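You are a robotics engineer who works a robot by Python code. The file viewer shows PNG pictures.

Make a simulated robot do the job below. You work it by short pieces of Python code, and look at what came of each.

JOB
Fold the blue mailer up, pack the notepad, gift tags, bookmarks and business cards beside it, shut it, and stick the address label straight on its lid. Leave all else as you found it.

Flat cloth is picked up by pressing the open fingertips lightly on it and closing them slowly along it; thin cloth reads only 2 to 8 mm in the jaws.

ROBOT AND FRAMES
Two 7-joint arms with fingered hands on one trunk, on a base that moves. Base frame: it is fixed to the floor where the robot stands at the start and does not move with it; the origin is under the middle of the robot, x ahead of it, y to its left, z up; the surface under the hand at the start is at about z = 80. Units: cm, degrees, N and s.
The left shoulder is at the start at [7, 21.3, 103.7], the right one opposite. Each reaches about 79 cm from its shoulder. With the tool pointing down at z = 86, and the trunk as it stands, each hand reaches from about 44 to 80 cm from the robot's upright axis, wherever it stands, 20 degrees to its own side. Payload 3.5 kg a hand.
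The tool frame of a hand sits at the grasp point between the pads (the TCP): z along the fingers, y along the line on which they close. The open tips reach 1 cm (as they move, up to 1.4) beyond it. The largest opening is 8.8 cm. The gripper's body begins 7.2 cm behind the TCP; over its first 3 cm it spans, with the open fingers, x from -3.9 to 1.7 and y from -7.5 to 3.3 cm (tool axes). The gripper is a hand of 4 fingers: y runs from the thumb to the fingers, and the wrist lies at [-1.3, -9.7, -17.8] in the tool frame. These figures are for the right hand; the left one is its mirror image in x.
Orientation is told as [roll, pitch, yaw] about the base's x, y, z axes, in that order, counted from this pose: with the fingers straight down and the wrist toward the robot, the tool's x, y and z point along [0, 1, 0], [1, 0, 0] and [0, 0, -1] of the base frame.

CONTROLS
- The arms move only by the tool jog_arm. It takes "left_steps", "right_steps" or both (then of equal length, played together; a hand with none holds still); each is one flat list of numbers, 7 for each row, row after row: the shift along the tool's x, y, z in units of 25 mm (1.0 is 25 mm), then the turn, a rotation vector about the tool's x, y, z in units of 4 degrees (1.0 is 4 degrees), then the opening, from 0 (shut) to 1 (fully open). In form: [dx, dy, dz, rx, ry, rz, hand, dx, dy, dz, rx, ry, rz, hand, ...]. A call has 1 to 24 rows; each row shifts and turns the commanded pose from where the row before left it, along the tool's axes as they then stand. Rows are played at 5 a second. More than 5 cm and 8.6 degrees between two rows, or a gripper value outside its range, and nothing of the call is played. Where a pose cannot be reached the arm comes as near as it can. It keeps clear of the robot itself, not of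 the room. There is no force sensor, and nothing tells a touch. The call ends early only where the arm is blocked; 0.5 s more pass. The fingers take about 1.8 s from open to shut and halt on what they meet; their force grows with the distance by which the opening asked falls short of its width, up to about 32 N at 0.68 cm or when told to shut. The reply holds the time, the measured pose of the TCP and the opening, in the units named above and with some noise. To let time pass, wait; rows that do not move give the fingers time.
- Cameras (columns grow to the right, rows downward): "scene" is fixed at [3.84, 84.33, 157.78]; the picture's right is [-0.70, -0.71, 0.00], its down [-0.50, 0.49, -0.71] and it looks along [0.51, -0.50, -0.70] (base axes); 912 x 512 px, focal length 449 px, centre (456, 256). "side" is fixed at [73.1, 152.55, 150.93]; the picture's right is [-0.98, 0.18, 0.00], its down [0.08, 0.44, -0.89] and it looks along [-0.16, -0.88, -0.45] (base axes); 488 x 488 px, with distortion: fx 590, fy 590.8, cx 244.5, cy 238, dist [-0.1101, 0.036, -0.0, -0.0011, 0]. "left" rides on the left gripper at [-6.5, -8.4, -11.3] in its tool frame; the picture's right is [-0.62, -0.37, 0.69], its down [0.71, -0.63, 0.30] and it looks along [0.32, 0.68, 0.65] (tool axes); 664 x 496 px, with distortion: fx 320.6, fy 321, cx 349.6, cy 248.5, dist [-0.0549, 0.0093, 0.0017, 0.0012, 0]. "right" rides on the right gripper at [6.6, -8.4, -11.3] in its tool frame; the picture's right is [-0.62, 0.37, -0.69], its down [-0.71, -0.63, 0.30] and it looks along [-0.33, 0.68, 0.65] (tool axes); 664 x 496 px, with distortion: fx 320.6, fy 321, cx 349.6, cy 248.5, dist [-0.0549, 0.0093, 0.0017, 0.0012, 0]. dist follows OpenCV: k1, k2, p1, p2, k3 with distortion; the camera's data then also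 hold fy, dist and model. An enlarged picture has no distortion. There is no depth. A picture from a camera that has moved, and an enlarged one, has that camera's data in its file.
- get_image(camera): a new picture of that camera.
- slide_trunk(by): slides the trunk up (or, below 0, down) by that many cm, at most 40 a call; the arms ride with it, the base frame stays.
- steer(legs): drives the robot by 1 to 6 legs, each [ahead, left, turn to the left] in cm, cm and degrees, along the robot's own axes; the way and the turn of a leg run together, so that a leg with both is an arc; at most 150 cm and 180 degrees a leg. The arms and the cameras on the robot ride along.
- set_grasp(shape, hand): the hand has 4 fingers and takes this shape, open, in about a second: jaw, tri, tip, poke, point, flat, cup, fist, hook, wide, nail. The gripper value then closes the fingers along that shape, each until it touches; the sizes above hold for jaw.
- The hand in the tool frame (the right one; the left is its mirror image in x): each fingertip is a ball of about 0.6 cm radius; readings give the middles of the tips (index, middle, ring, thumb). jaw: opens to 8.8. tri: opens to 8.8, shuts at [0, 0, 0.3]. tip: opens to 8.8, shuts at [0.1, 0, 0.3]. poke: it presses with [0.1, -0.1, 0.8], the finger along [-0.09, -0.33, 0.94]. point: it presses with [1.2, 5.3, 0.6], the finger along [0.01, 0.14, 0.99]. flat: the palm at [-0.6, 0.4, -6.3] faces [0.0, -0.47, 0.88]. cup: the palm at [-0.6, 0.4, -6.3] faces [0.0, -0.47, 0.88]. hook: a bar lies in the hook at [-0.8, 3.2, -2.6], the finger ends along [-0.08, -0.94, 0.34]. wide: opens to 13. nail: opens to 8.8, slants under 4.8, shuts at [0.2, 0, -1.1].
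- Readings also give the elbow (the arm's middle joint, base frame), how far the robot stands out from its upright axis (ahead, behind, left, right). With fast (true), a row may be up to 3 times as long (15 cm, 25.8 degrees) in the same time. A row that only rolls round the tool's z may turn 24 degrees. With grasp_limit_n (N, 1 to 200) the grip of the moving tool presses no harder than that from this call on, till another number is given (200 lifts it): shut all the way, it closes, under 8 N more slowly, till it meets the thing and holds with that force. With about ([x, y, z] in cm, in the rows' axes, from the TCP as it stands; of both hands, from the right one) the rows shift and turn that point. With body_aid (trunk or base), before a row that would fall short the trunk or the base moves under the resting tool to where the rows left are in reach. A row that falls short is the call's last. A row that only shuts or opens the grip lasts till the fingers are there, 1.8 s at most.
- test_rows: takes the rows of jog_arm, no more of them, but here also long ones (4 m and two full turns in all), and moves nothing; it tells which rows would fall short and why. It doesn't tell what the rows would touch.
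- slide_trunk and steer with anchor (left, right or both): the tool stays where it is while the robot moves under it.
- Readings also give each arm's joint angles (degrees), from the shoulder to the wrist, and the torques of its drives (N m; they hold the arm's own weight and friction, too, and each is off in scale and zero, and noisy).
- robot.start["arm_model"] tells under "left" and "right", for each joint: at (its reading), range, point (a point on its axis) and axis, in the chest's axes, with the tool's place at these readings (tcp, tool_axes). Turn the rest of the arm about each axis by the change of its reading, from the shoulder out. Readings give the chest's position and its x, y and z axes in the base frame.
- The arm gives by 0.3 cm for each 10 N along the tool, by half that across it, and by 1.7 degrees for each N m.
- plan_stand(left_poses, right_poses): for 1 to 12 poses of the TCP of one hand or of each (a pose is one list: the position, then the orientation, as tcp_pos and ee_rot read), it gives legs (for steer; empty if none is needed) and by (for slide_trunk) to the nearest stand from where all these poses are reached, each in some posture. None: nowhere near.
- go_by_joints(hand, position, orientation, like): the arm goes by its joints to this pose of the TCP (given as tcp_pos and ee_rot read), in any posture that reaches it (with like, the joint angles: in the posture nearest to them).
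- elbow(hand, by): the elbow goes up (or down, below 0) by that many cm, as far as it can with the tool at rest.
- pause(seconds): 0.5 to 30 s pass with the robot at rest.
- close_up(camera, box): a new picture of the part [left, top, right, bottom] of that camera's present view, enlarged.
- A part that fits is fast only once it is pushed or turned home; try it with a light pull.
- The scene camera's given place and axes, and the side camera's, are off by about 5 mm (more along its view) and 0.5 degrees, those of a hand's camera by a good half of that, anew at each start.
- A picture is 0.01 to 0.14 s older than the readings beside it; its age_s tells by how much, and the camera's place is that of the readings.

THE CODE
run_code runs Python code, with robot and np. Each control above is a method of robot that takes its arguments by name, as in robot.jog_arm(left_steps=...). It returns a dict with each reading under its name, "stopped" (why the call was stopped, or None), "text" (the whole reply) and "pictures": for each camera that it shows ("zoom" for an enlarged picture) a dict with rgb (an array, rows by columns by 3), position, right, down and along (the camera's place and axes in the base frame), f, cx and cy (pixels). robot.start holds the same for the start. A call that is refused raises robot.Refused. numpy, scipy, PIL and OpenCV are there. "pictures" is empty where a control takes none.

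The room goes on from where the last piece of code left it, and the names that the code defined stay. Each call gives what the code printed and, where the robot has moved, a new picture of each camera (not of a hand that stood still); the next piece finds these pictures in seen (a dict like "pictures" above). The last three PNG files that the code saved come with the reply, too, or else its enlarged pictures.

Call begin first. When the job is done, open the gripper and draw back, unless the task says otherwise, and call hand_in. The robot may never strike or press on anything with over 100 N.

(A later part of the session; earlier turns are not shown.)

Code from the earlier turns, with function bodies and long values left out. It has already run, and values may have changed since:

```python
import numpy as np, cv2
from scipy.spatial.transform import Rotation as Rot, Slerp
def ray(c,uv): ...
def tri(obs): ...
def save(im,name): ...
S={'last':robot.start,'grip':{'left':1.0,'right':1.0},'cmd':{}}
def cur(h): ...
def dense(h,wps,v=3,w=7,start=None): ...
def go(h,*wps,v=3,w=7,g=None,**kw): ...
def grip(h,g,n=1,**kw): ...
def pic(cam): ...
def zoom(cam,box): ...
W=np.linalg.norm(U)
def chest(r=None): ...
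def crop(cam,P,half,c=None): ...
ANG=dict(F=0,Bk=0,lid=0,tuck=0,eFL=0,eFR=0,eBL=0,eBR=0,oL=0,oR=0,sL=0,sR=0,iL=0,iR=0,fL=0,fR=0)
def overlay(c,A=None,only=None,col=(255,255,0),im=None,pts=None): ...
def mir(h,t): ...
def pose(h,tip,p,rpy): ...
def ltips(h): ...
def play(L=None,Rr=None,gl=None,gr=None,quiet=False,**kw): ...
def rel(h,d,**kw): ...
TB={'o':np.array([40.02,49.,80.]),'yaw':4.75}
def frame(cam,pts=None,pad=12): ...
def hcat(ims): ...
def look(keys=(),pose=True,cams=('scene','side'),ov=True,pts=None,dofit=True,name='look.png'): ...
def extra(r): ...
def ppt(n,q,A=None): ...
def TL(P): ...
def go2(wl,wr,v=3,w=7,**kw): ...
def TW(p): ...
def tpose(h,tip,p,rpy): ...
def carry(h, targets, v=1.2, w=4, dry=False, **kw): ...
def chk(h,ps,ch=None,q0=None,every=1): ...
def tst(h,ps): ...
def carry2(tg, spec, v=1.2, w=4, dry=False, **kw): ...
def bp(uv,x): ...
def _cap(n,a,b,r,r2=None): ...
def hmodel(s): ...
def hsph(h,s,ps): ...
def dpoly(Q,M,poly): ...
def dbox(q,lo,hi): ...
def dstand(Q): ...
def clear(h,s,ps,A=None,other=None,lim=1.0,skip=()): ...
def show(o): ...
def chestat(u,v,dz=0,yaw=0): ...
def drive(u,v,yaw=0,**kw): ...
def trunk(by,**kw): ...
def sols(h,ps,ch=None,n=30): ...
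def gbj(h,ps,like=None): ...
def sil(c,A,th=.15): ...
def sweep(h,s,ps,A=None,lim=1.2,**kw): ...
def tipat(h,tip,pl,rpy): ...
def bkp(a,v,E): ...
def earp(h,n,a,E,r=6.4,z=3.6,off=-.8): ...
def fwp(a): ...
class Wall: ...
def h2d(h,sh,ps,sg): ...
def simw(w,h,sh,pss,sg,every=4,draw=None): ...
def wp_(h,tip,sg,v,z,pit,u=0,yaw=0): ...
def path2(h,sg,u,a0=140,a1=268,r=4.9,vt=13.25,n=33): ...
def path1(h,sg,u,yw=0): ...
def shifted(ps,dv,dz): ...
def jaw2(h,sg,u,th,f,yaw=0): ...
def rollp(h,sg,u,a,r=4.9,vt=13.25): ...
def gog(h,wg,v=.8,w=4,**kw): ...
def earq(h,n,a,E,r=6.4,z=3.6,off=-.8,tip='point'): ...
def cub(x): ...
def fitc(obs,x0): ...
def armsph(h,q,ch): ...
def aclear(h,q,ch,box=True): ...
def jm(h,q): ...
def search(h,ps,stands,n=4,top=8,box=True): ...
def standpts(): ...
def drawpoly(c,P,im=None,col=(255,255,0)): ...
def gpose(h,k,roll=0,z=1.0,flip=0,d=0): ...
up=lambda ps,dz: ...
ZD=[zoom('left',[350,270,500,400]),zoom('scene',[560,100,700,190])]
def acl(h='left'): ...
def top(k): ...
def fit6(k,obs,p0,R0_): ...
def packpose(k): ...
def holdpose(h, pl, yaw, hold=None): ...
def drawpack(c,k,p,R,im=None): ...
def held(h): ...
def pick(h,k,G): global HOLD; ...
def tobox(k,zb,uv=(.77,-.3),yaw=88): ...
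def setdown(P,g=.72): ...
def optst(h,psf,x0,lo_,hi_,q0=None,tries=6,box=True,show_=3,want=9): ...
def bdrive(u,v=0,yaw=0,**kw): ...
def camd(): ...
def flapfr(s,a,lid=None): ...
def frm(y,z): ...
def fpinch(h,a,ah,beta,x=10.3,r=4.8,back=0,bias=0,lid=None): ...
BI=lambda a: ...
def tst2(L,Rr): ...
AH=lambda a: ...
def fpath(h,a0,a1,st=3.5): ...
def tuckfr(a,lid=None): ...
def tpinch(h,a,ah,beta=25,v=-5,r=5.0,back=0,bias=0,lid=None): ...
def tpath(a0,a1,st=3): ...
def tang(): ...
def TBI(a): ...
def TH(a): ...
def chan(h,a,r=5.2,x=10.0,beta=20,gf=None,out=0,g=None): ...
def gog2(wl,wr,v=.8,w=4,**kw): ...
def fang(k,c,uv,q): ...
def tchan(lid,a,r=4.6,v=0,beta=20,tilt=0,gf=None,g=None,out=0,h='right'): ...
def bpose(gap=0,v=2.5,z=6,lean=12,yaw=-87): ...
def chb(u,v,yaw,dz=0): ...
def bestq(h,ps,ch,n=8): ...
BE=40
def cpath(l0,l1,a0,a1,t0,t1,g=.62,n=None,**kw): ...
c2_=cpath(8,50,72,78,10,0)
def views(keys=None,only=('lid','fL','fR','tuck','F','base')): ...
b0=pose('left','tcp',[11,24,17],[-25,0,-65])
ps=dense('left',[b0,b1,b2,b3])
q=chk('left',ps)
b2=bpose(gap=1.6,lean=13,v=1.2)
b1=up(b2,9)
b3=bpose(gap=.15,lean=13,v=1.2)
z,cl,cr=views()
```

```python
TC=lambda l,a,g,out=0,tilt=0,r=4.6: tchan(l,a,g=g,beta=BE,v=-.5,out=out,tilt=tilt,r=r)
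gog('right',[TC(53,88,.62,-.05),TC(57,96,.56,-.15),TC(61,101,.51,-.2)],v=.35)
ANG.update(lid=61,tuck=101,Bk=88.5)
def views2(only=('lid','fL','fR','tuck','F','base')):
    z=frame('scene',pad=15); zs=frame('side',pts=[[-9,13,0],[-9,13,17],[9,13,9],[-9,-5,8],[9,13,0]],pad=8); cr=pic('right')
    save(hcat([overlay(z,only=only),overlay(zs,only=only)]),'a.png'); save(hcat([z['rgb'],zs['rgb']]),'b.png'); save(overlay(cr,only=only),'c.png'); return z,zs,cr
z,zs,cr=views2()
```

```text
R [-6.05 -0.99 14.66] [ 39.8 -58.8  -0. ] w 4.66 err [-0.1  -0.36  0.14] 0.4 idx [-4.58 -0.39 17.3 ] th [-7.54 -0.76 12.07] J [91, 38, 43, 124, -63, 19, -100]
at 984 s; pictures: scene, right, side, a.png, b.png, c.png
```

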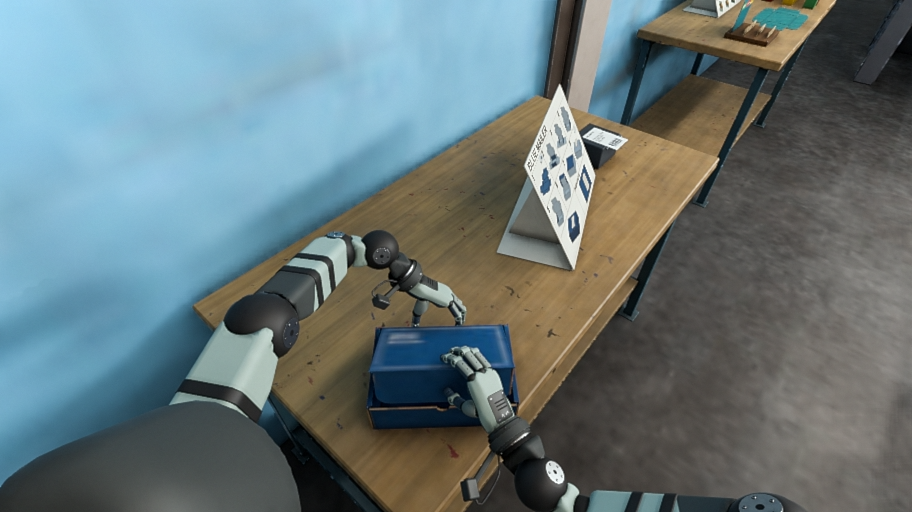

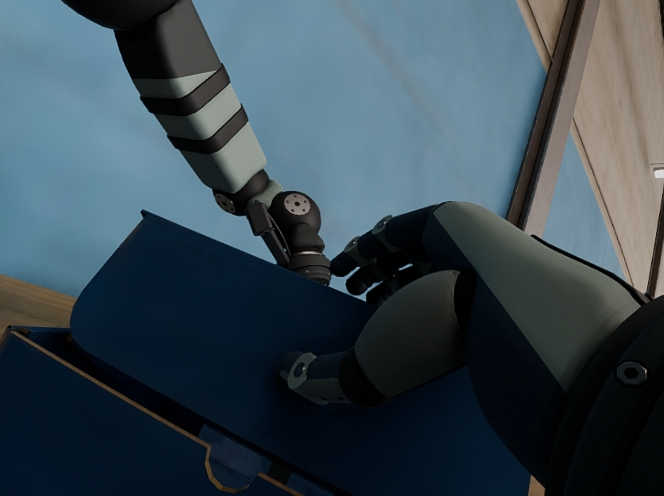

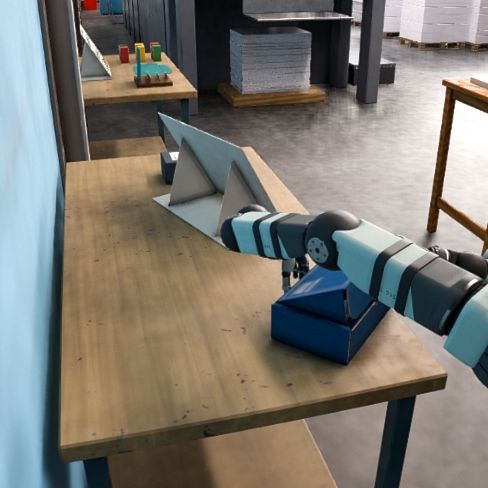

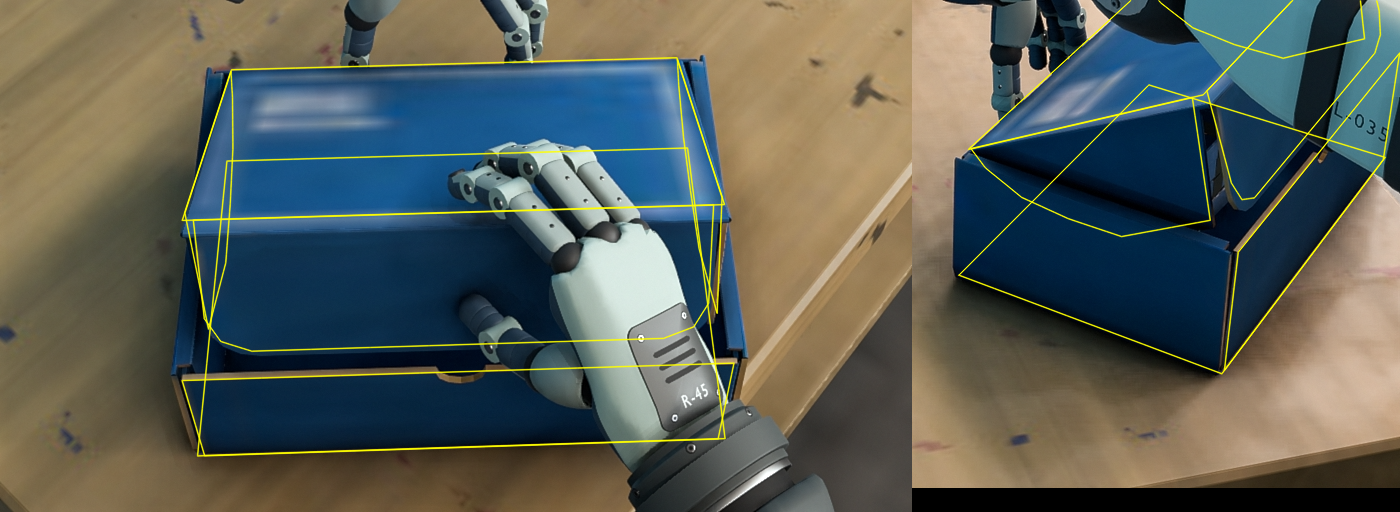

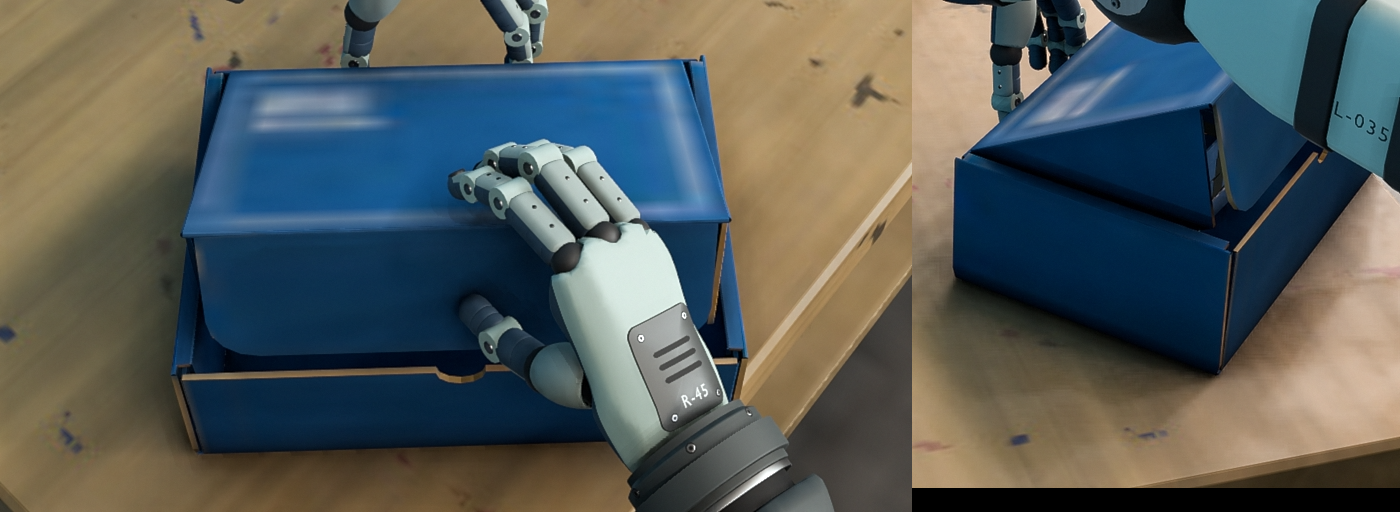

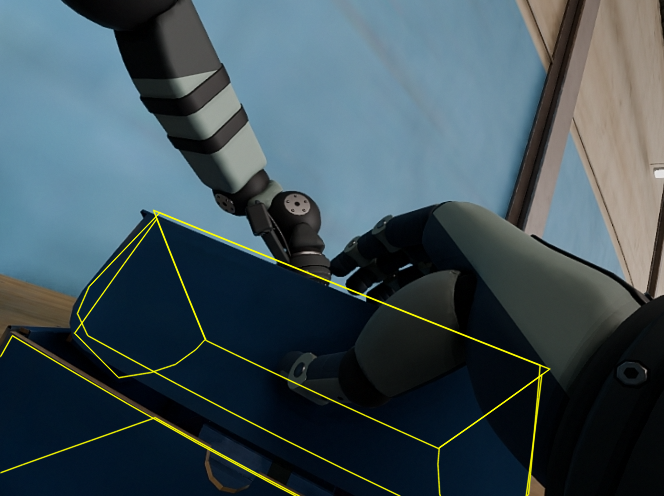

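```python
def edge2(obs):
    # u,z of an edge running along v, from pixels on it in several cameras
    A=[];b=[]
    for c,uv in obs:
        o,d=ray(c,uv); o=Lc(o); d=d@BR_(); n=np.array([d[2],-d[0]]); n/=np.linalg.norm(n); A.append(n); b.append(n@o[[0,2]])
    x=np.linalg.lstsq(np.array(A),np.array(b),rcond=None)[0]; return x,(np.array(A)@x-b).round(2)
zr=zoom('right',[0,280,290,496]); zz=zoom('scene',[360,375,460,432]); save(hcat([zr['rgb'],zz['rgb']]),'a.png')
zs2=zoom('side',[335,290,385,340]); save(zs2['rgb'],'b.png')
```

```text
at 984 s; pictures: a.png, b.png
```

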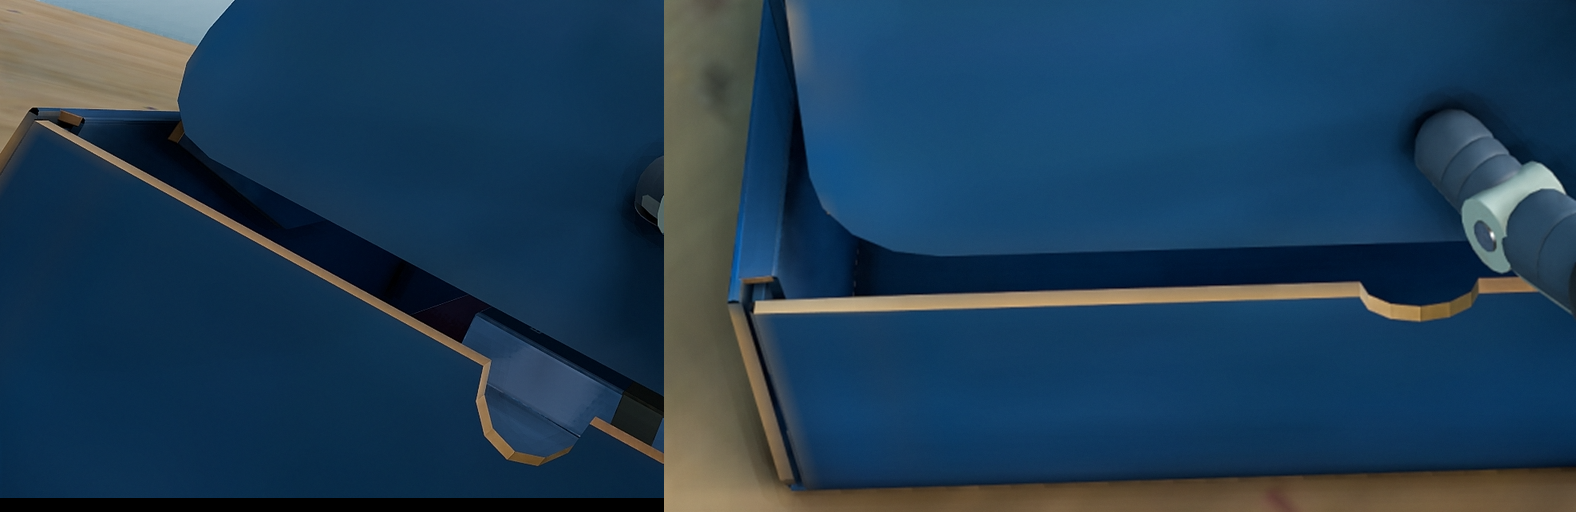

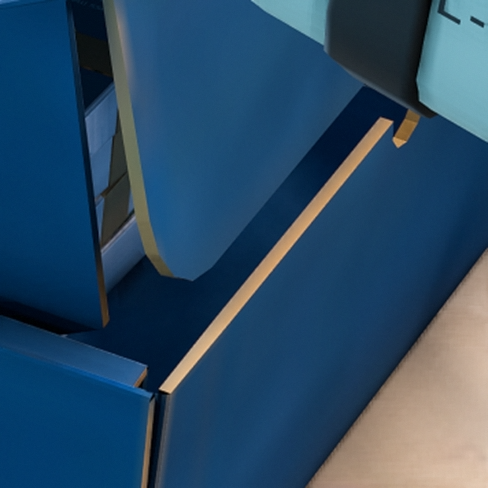

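```python
o=np.array([664,0])
print('tuck edge',edge2([(zr,(400,259)),(zz,(1200,249)-o),(zs2,(290,172))]))
print('wall inner top',edge2([(zr,(300,257)),(zz,(1200,286)-o),(zs2,(270,254))]))
print('wall outer top',edge2([(zr,(300,268)),(zz,(1200,300)-o),(zs2,(270,276))]))
```

```text
tuck edge (array([-7.62,  8.56]), array([ 0.  , -0.01,  0.01]))
wall inner top (array([-8.08,  7.97]), array([-0.  ,  0.02, -0.02]))
wall outer top (array([-8.34,  7.93]), array([-0.  ,  0.02, -0.02]))
at 984 s; pictures: none, as the robot has not moved
```

```python
HG=np.array([8.3,0,7.99])
def arc(p,da): return HG+Rot.from_euler('y',-da,degrees=True).apply(np.array(p)-HG)
def hR(pitch,beta=BE): 
    t=np.radians(-pitch); b=np.radians(beta); e=np.array([-np.sin(t),0,np.cos(t)]); n=np.array([np.cos(t),0,np.sin(t)]); return frm(n,-e*np.cos(b)+np.array([0,1,0])*np.sin(b))
def thp(th,pitch,g,beta=BE): R=hR(pitch,beta); return (W(th)-R@np.array([0,-.7-4.3*g,.2]),R),g
def ixp(ix,pitch,g,beta=BE): R=hR(pitch,beta); return (W(ix)-R@np.array([.5,.6+4.3*g,.28]),R),g
p,R=cur('right'); th0=Lc(p+R@np.array([0,-.7-4.3*S['grip']['right'],.2])); print(th0,S['grip']['right'],arc(th0,7))
wp=[thp(arc(th0,3.5),-55,.47),thp(arc(th0,7)+[-.04,0,0],-52,.41)]
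for (ps,g),l in zip(wp,(66.8,70.3)): print(show(clear('right',g,ps,{'lid':l,'tuck':103.5},lim=1.5)))
gog('right',wp,v=.3,w=2)
ANG.update(lid=70.3,tuck=103)
z,zs,cr=views2()
```

```text
[-7.35 -0.5  11.89] 0.53 [-7.71 -0.5   9.95]
thT/tuck:-0.0 ringT/lid:0.3 midT/lid:0.5 idxT/lid:0.6 th3/tuck:0.6 idxT/tuck:0.8 ring2/lid:0.9 ring3/lid:0.9 idx2/lid:1.2
ringT/lid:-0.5 midT/lid:-0.3 idxT/lid:-0.0 thT/tuck:0.0 ring2/lid:0.2 ring3/lid:0.2 mid2/lid:0.6 mid3/lid:0.6 idx2/lid:0.7
R [-6.37 -0.95 12.05] [ 39.9 -52.   -0.4] w 3.64 err [-0.02 -0.32  0.06] 0.5 idx [-4.96 -0.38 13.97] th [-7.83 -0.73 10.13] J [92, 38, 41, 124, -60, 22, -95]
at 986 s; pictures: scene, right, side, a.png, b.png, c.png
```

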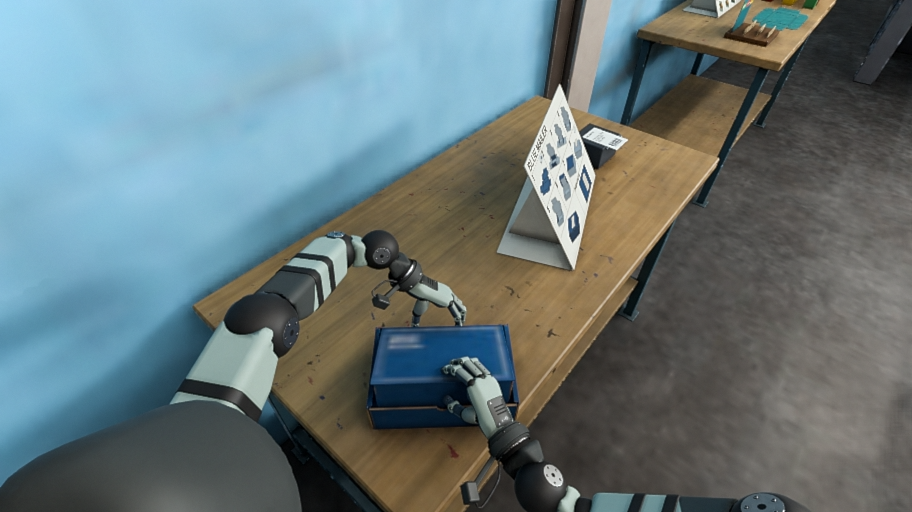

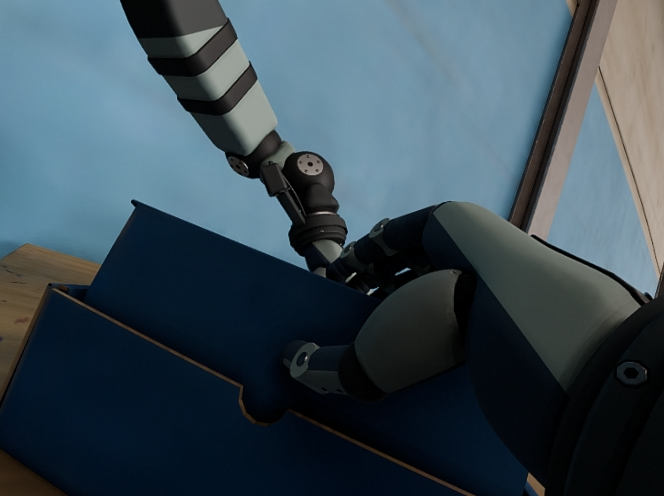

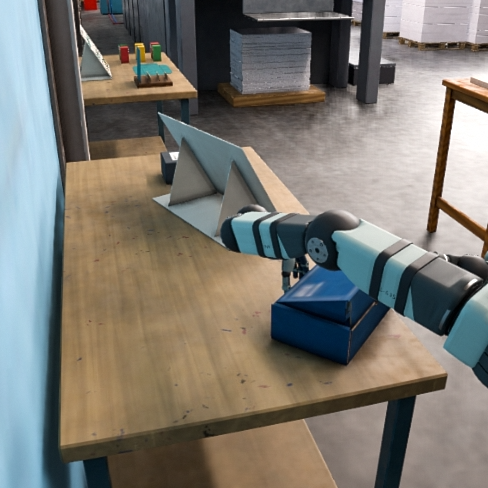

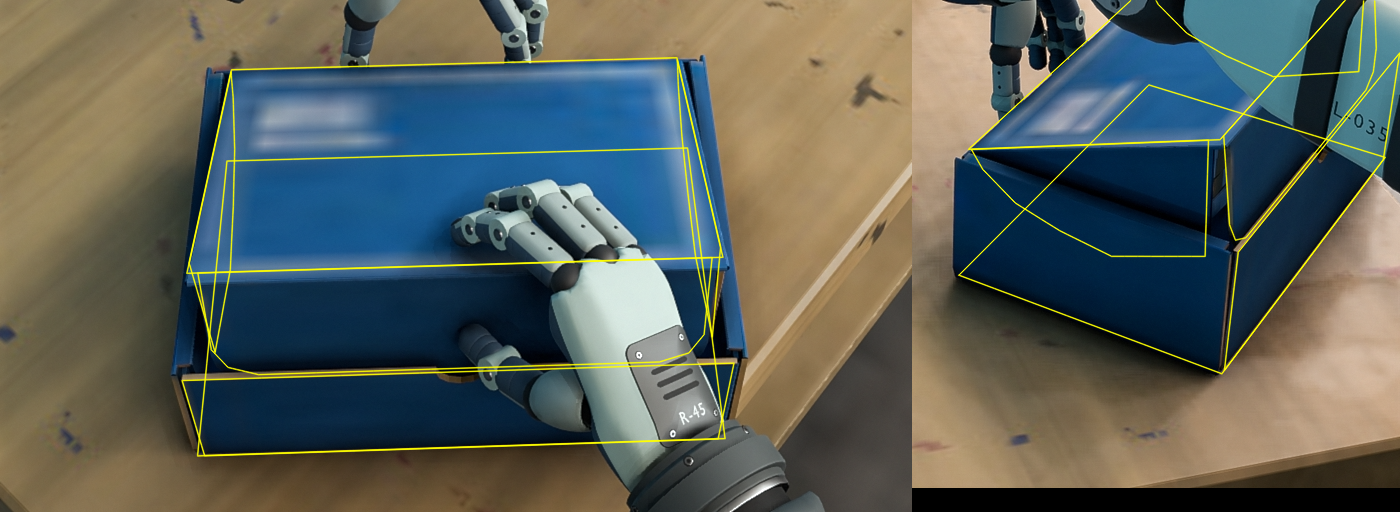

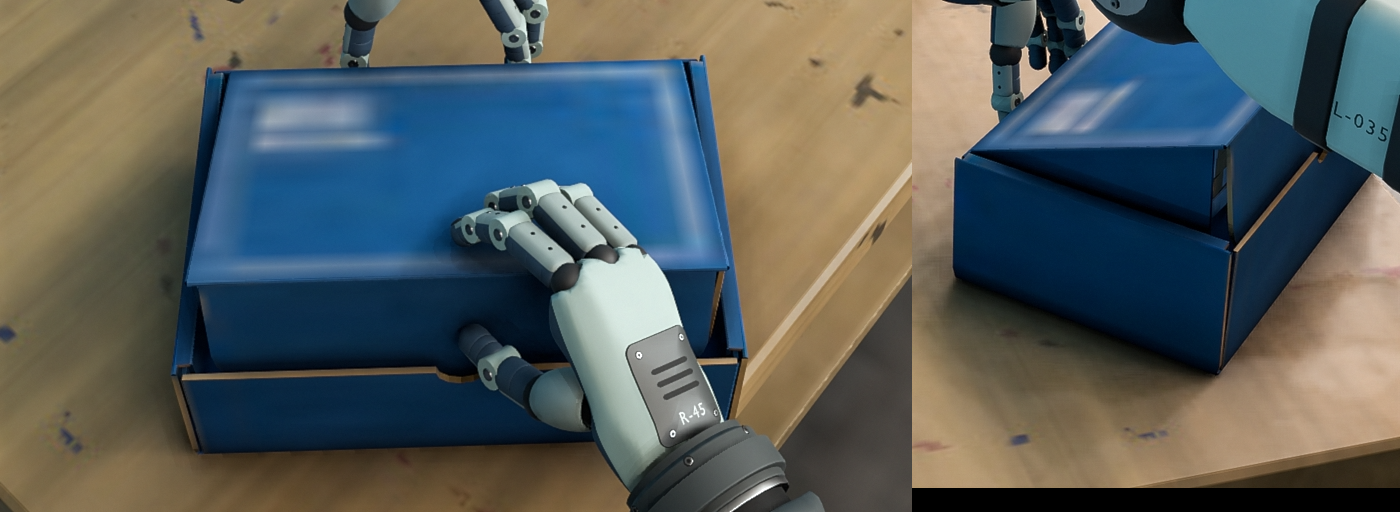

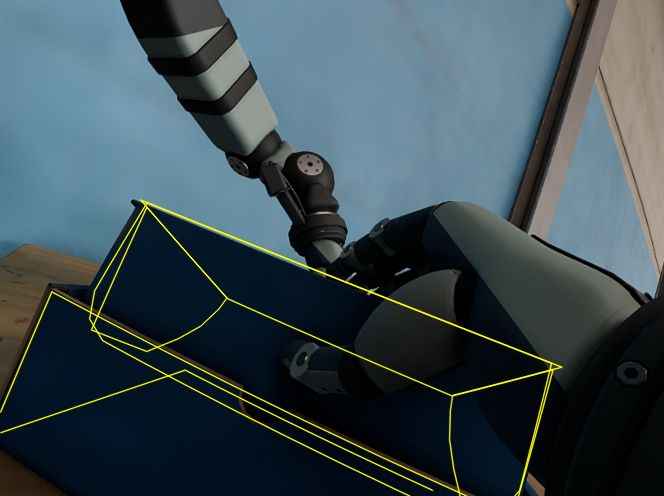

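```python
def onlid(phi,pitch,g,beta,x=14.4,v=-.2,press=0):
    R=hR(pitch,beta); Rl=BR_().T@R; t=np.radians(phi); e=np.array([-np.cos(t),0,np.sin(t)]); n=np.array([np.sin(t),0,np.cos(t)])
    T=np.array([[.5,.6+4.3*g,.28],[-.9,.6+4.4*g,.3],[-2.3,.6+4.4*g,0]])@Rl.T
    ix=HG+e*x+[0,v,0]+n*(.75-press-((T-T[0])@n).min()); return (W(ix-T[0]),R),g
t_=ltips('right')[:3]-HG; print('finger angles',np.degrees(np.arctan2(t_[:,2],-t_[:,0])-np.arcsin(.75/np.hypot(t_[:,0],t_[:,2]))))
wp=[onlid(19,-42,.45,35),onlid(18,-32,.52,28)]+[onlid(ph,-25,.58,22) for ph in (15,11,7,3,0)]
for (ps,g),ph in zip(wp,(19,18,15,11,7,3,0)): print(ph,show(clear('right',g,ps,{'lid':91.5-ph,'tuck':90+ph*.65},lim=1.5,other=('left',.8,cur('left')))))
tst('right',[p for p,g in wp])
gog('right',wp[:2],v=.5,w=3,quiet=True); gog('right',wp[2:],v=.4,w=3)
ANG.update(lid=91,tuck=90)
z,zs,cr=views2()
```

```text
finger angles [21.32 20.17 19.73]
19 ringT/lid:-0.0 midT/lid:0.3 idxT/lid:0.6 ring2/lid:0.8 ring3/lid:0.8 thT/tuck:0.8 mid2/lid:1.2 mid3/lid:1.2 idxT/tuck:1.2
18 ringT/lid:-0.0 midT/lid:0.2 idxT/lid:0.6 ring2/lid:0.9 ring3/lid:0.9 idxT/tuck:1.2 mid2/lid:1.3 mid3/lid:1.3 midT/tuck:1.5
15 ringT/lid:-0.0 midT/lid:0.2 idxT/lid:0.6 ring2/lid:1.0 ring3/lid:1.0 idxT/tuck:1.2 mid2/lid:1.3 mid3/lid:1.3 midT/tuck:1.3
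11 ringT/lid:-0.0 midT/lid:0.2 idxT/lid:0.6 ring2/lid:1.0 ring3/lid:1.0 idxT/tuck:1.2 midT/tuck:1.3 ringT/tuck:1.3 mid2/lid:1.4
7 ringT/lid:-0.0 midT/lid:0.2 idxT/lid:0.7 ring2/lid:1.0 ring3/lid:1.0 idxT/tuck:1.2 midT/tuck:1.2 ringT/tuck:1.3 mid2/lid:1.4
3 ringT/lid:-0.0 midT/lid:0.2 idxT/lid:0.7 ring2/lid:1.0 ring3/lid:1.0 midT/tuck:1.2 ringT/tuck:1.2 idxT/tuck:1.3 mid2/lid:1.4
0 ringT/lid:0.0 midT/lid:0.2 idxT/lid:0.7 ring2/lid:1.1 ring3/lid:1.1 midT/tuck:1.2 ringT/tuck:1.2 idxT/tuck:1.3 mid2/lid:1.4
right every row is in reach
R [-8.96 -1.07  8.36] [ 21.9 -25.1  -0.4] w 4.92 err [-0.03 -0.3   0.17] 0.5 idx [-6.19 -0.49  9.63] th [-11.73  -0.94   6.8 ] J [121, 26, 39, 136, -7, 53, -40]
at 993 s; pictures: scene, right, side, a.png, b.png, c.png
```

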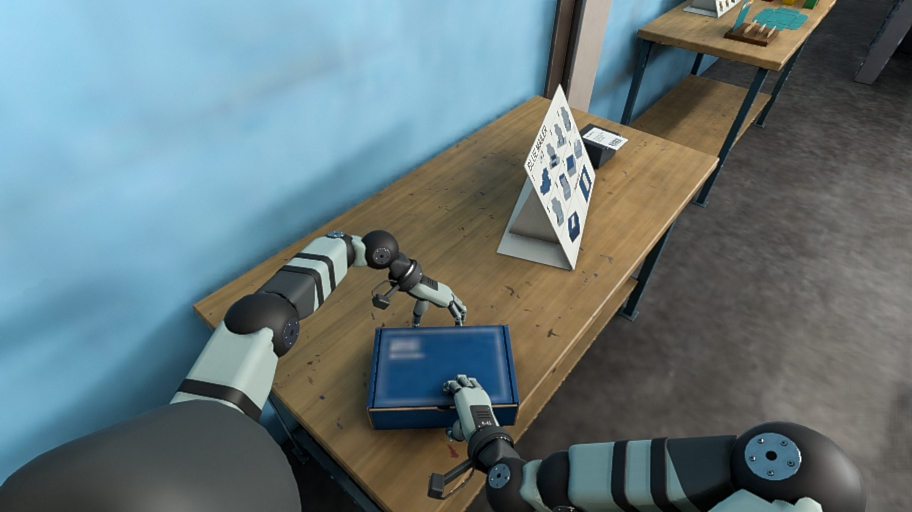

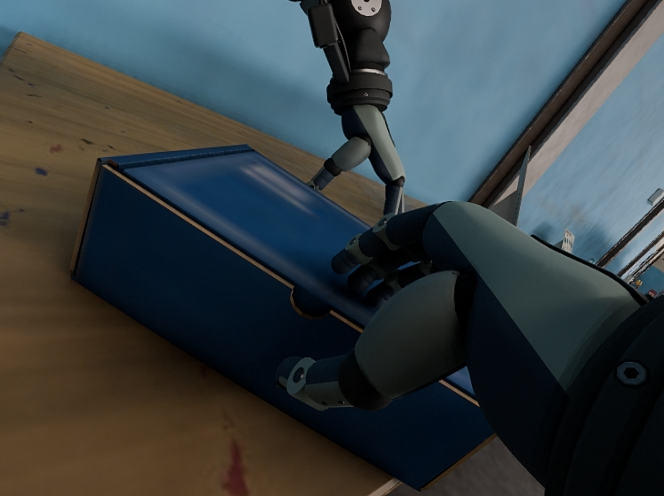

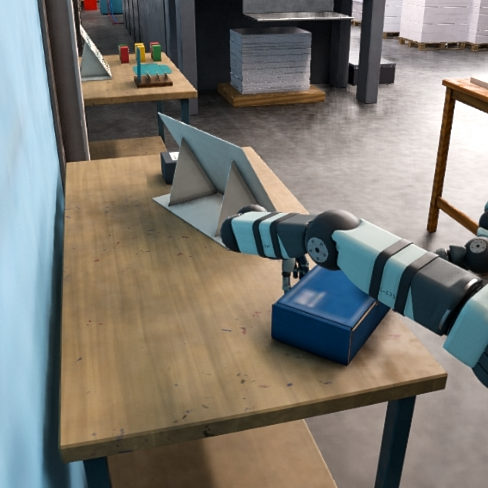

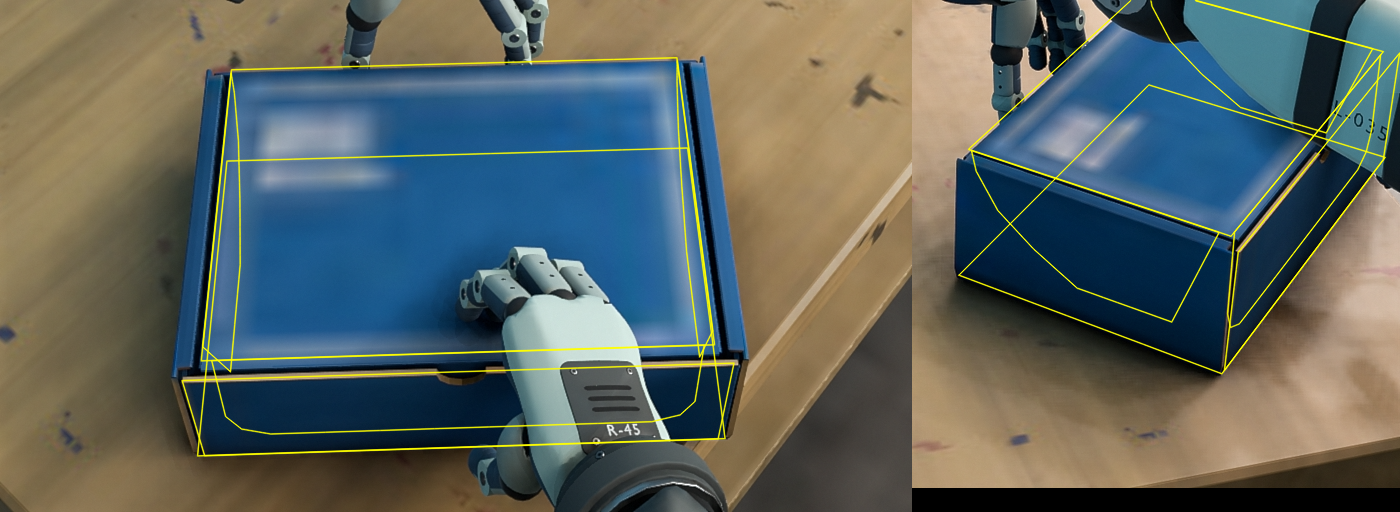

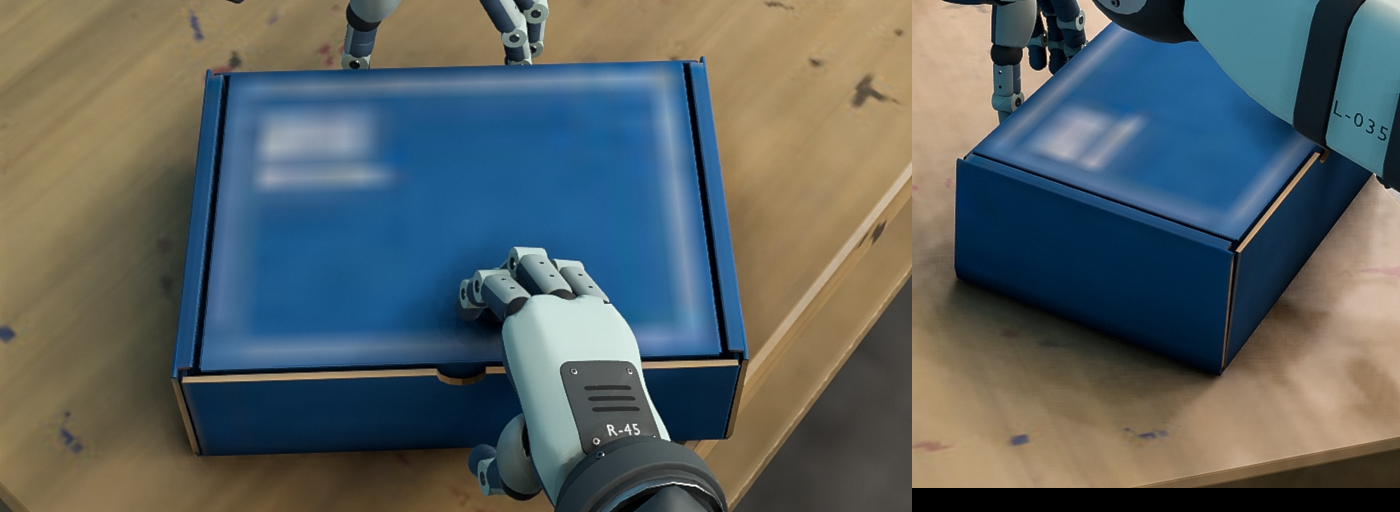

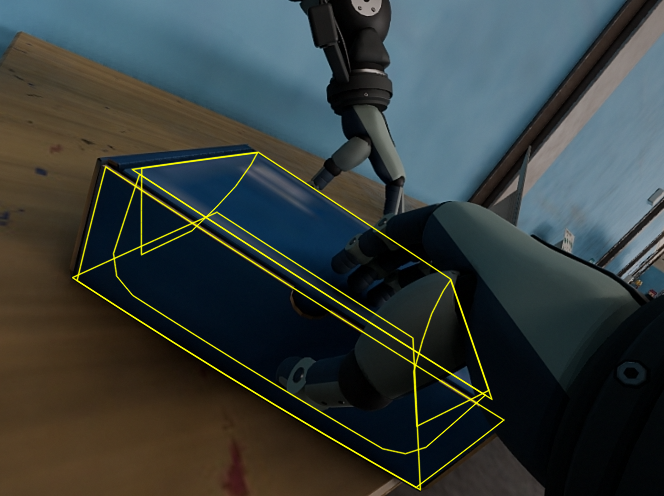

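```python
rel('right',[0,0,-.22],v=.2); grip('right',S['grip']['right'],n=5,quiet=True)
rel('right',[0,0,1.5],v=.4,quiet=True); rel('right',[-1,0,5],v=1.2,quiet=True)
rel('left',[1.5,0,0],v=.6,quiet=True); rel('left',[0,0,9],v=1.5,quiet=True)
go('left',pose('left','tcp',[8,24,20],[-25,0,-55]),pose('left','tcp',[-8,30,14],[-60,0,-20]),v=2.5,w=6,quiet=True)
go('right',pose('right','tcp',[-10,-26,16],[55,-5,15]),v=2.5,w=6,quiet=True)
z=frame('scene',pad=15); zl=crop('left',W([-3,5,6]),130); zr=crop('right',W([-3,-5,6]),130)
save(z['rgb'],'a.png'); save(hcat([zl['rgb'],zr['rgb']]),'b.png')
```

```text
R [-8.88 -0.91  8.07] [ 21.6 -25.1  -0.3] w 4.92 err [ 0.05 -0.14  0.1 ] 0.6 idx [-6.1  -0.32  9.34] th [-11.65  -0.79   6.51] J [120, 26, 39, 136, -8, 53, -40]
at 1008 s; pictures: scene, right, left, side, a.png, b.png
```

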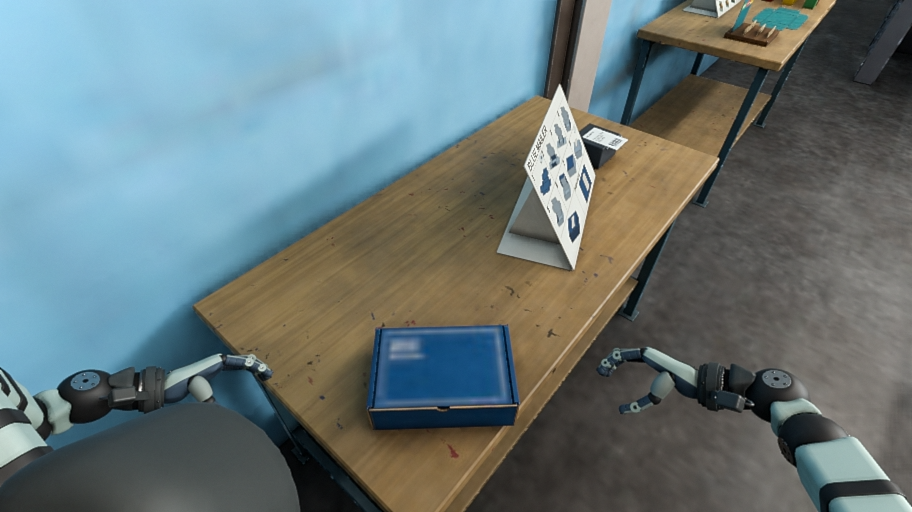

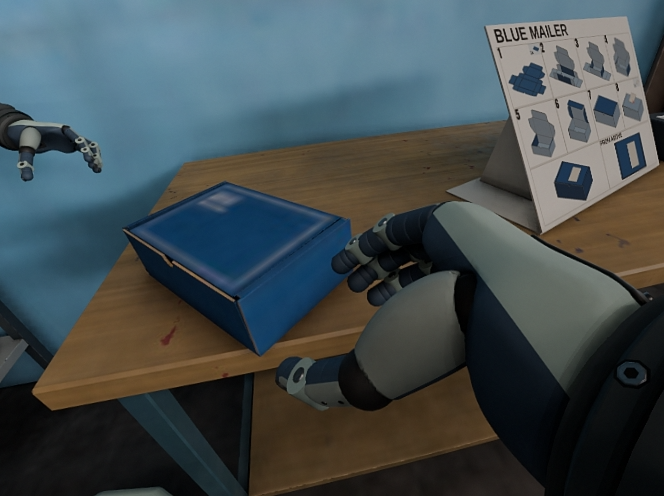

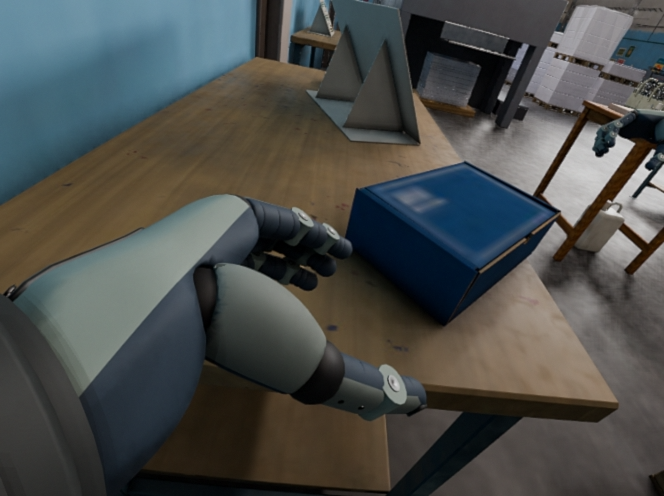

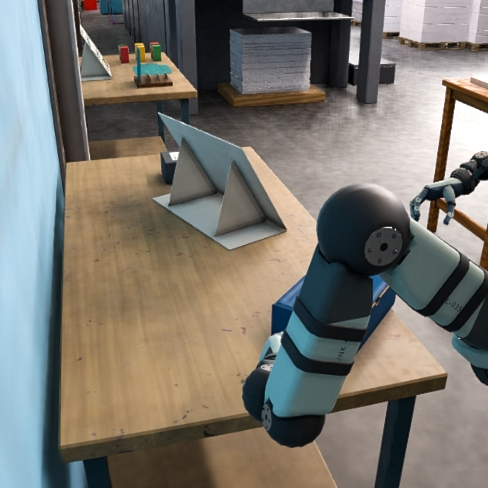

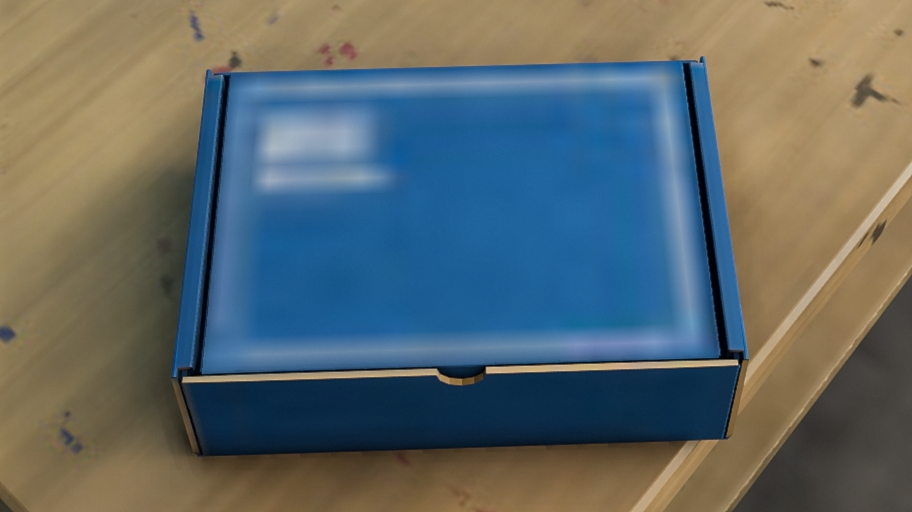

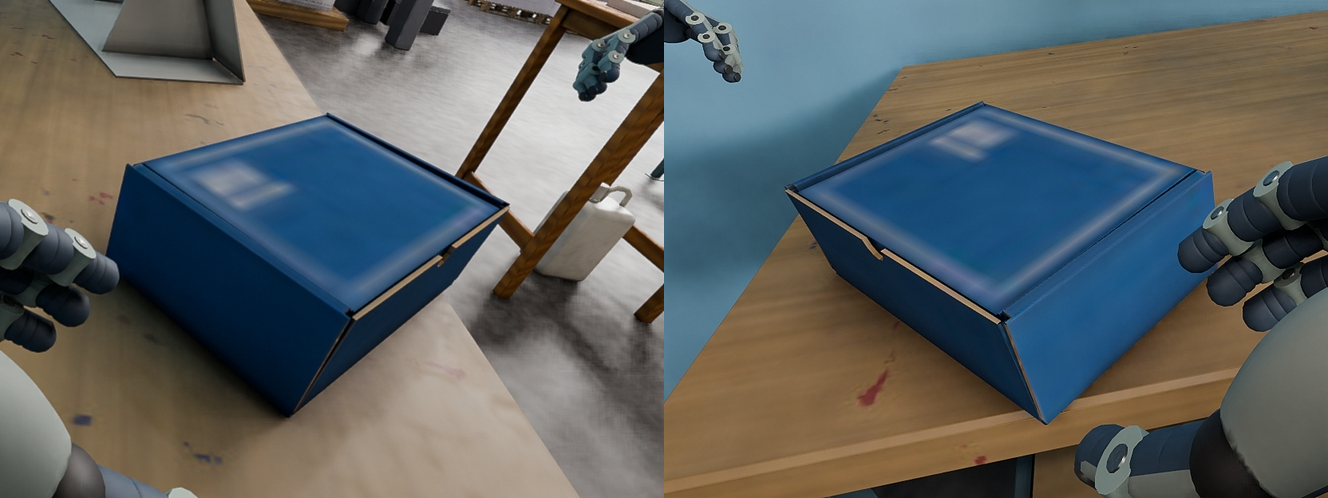

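```python
zb_=zoom('right',[540,70,664,215]); save(zb_['rgb'],'a.png')
print([z['rgb'].shape for z in ZD])
save(ZD[2]['rgb'],'b.png')
o=np.array([664,0])
cor={'FL':((222,394),(848,211)),'FR':((182,208),(915,157)),'NR':((414,103),(1108,226)),'NL':((485,305),(1042,284))}
LB={}
for k,(a,b) in cor.items():
    P,e=tri([(ZD[0],a),(ZD[1],np.array(b)-o)]); LB[k]=P; print(k,TL(P),e)
for k,(a,b) in {'box far right top':((132,188),(890,133)),'box near right top':((327,92),(1063,193)),'near left top':((412,393),(968,279)),'near left bottom':((513,402),(936,396)),'blade left':((417,366),(984,281))}.items():
    P,e=tri([(ZD[0],a),(ZD[1],np.array(b)-o)]); print(k,TL(P),e)
```

```text
[(498, 664, 3), (512, 912, 3), (498, 664, 3)]
FL [ 18.13 -82.04   7.16] [0.13, 0.13]
FR [ 18.12 -89.67   7.15] [0.06, 0.06]
NR [  6.63 -89.58   7.2 ] [0.09, 0.09]
NL [  6.7  -81.99   7.11] [0.07, 0.07]
box far right top [ 20.67 -91.58   6.96] [0.07, 0.07]
box near right top [ 10.11 -91.61   6.99] [0.03, 0.03]
near left top [ 10.08 -80.02   7.14] [0.27, 0.27]
near left bottom [  9.97 -79.93  -0.13] [0.1, 0.1]
blade left [  9.61 -80.85   6.9 ] [0.37, 0.37]
at 1008 s; pictures: a.png, b.png
```

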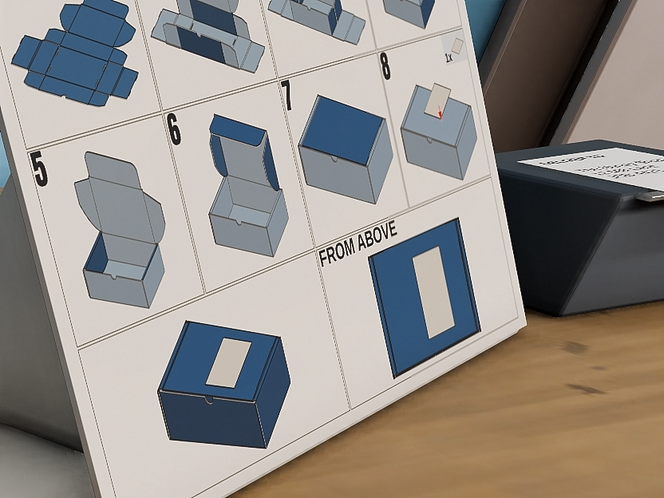

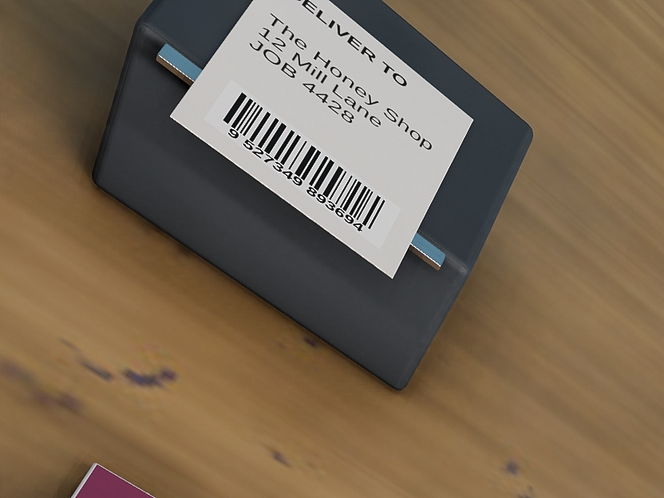

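```python
Hm=cv2.getPerspectiveTransform(np.float32([(369,256),(458,218),(481,330),(394,378)]),np.float32([(8.3,12.63),(8.3,-12.63),(-8.3,-12.63),(-8.3,12.63)]))
print(cv2.perspectiveTransform(np.float32([[(413,258),(440,246),(455,325),(428,339)]]),Hm)[0])
def lpin(h,P,yawW,gam=0,roll=0):
    # palm-up pinch at world point P, fingers pointing along world yaw, sloping down by gam
    Rw=(Rot.from_euler('z',yawW,degrees=True)*Rot.from_euler('y',gam,degrees=True)*Rot.from_euler('x',roll,degrees=True)).as_matrix()
    z=np.array([1.,0,0]); y=np.array([0,0,-1.]); R=Rw@np.array([np.cross(y,z),y,z]).T
    return np.array(P)-R@mir(h,[-.1,-.05,.3]),R
PG=TW([8.3,-85.8,7.15])
for h,s in (('left',1),('right',-1)):
    for rel_ in (0,30,60,90):
        yaw=s*rel_  # robot heading (table)
        best=[]
        for d,l in ((58,10),(52,0),(50,-10),(60,20)):
            pos=np.array([8.3,-85.8])-Rot.from_euler('z',yaw,degrees=True).apply([d,s*l,0])[:2]
            ch=chestat(pos[0],pos[1],5,yaw); b=bestq(h,lpin(h,PG,TB['yaw']),ch,8); best.append((pos.round().tolist(),b))
        print(h,'heading',yaw,*best,sep='\n    ')
```

```text
[[ 5.6   1.79]
 [ 5.59 -6.03]
 [-5.78 -5.7 ]
 [-5.74  2.2 ]]
left
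    heading
    0
    ([-50.0, -96.0], (11, [123, -4, 30, 112, 38, 38, -161]))
    ([-44.0, -86.0], (4, [120, -19, 46, 110, 62, 32, -141]))
    ([-42.0, -76.0], (15, [51, -2, 103, 99, 10, 100, 87]))
    ([-52.0, -106.0], (3, [128, -10, -2, 114, 1, 39, -169]))
left
    heading
    30
    ([-37.0, -123.0], (32, [63, 49, 108, 112, 38, 35, 95]))
    ([-37.0, -112.0], (21, [46, 28, 126, 119, 57, 59, 99]))
    ([-40.0, -102.0], (25, [69, 12, 99, 109, 59, 62, 128]))
    ([-34.0, -133.0], (38, [124, 16, -9, 106, -37, 20, 131]))
left
    heading
    60
    ([-12.0, -141.0], (47, [116, 33, 21, 97, -20, -10, 102]))
    ([-18.0, -131.0], (32, [98, 41, 60, 112, 12, 9, 93]))
    ([-25.0, -124.0], (36, [66, 27, 103, 108, 41, 27, 85]))
    ([-4.0, -148.0], (59, [92, 58, 69, 85, 22, -27, 72]))
left
    heading
    90
    ([18.0, -144.0], (58, [98, 35, 52, 68, 10, -54, 68]))
    ([8.0, -138.0], (55, [92, 37, 69, 89, 24, -31, 67]))
    ([-2.0, -136.0], (37, [107, 14, 39, 90, -13, -21, 95]))
    ([28.0, -146.0], (22, [89, 25, 59, 24, 55, -80, 21]))
right
    heading
    0
    ([-50.0, -76.0], (22, [33, 15, 125, 109, -61, 81, -5]))
    ([-44.0, -86.0], (18, [58, 17, 89, 112, -38, 97, 52]))
    ([-42.0, -96.0], None)
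    ([-52.0, -66.0], (33, [61, 48, 114, 111, 51, 57, 119]))
right
    heading
    -30
    ([-37.0, -48.0], (31, [72, 50, 96, 113, 33, 33, 98]))
    ([-37.0, -60.0], (23, [116, 13, 40, 121, 16, 45, 147]))
    ([-40.0, -69.0], (28, [50, 11, 118, 110, 56, 70, 102]))
    ([-34.0, -38.0], (36, [113, 52, 36, 108, 2, 14, 106]))
right
    heading
    -60
    ([-12.0, -31.0], (47, [118, 26, 11, 97, -30, -8, 108]))
    ([-18.0, -41.0], (33, [66, 44, 105, 111, 39, 14, 79]))
    ([-25.0, -47.0], (36, [69, 28, 100, 108, 39, 26, 87]))
    ([-4.0, -24.0], (58, [104, 54, 48, 86, 7, -28, 81]))
right
    heading
    -90
    ([18.0, -28.0], (52, [92, 37, 68, 65, 32, -52, 52]))
    ([8.0, -34.0], (55, [94, 36, 66, 89, 20, -32, 69]))
    ([-2.0, -36.0], (46, [96, 23, 62, 90, 12, -22, 80]))
    ([28.0, -26.0], (29, [85, 32, 39, 31, -50, -77, 111]))
at 1008 s; pictures: none, as the robot has not moved
```

```python
ANG.update(lid=92.5,tuck=88,fL=90,fR=89,Bk=88.7)
cs=look([],cams=('scene',))
def rpush(vv,z=3.2): 
    R=WR([18,0,-2]); return W([-4.9,vv,z])-R@np.array([0,-5,.1]),R
wp=[rpush(-20,9),rpush(-15.5),rpush(-13.3)]
ps=dense('right',wp); tst('right',ps+[rpush(-8)]); sweep('right',1.,ps,lim=2.5); print(show(clear('right',1.,wp[-1],lim=1.5)))
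```

```text
B [36.7  55.05 80.  ] -42.96 table frame [-2.81  6.31] {}
right every row is in reach
right clear: idxT/oR:-0.1 thT/oR:0.1 idxT/eBR:0.2 idx2/oR:0.2 idx3/oR:0.2 th3/oR:0.3 thT/eFR:0.4 idx2/eBR:0.5 idx3/eBR:0.5
idxT/oR:-0.1 thT/oR:0.1 idxT/eBR:0.2 idx2/oR:0.2 idx3/oR:0.2 th3/oR:0.3 thT/eFR:0.4 idx2/eBR:0.5 idx3/eBR:0.5
at 1008 s; pictures: scene, side, look.png
```

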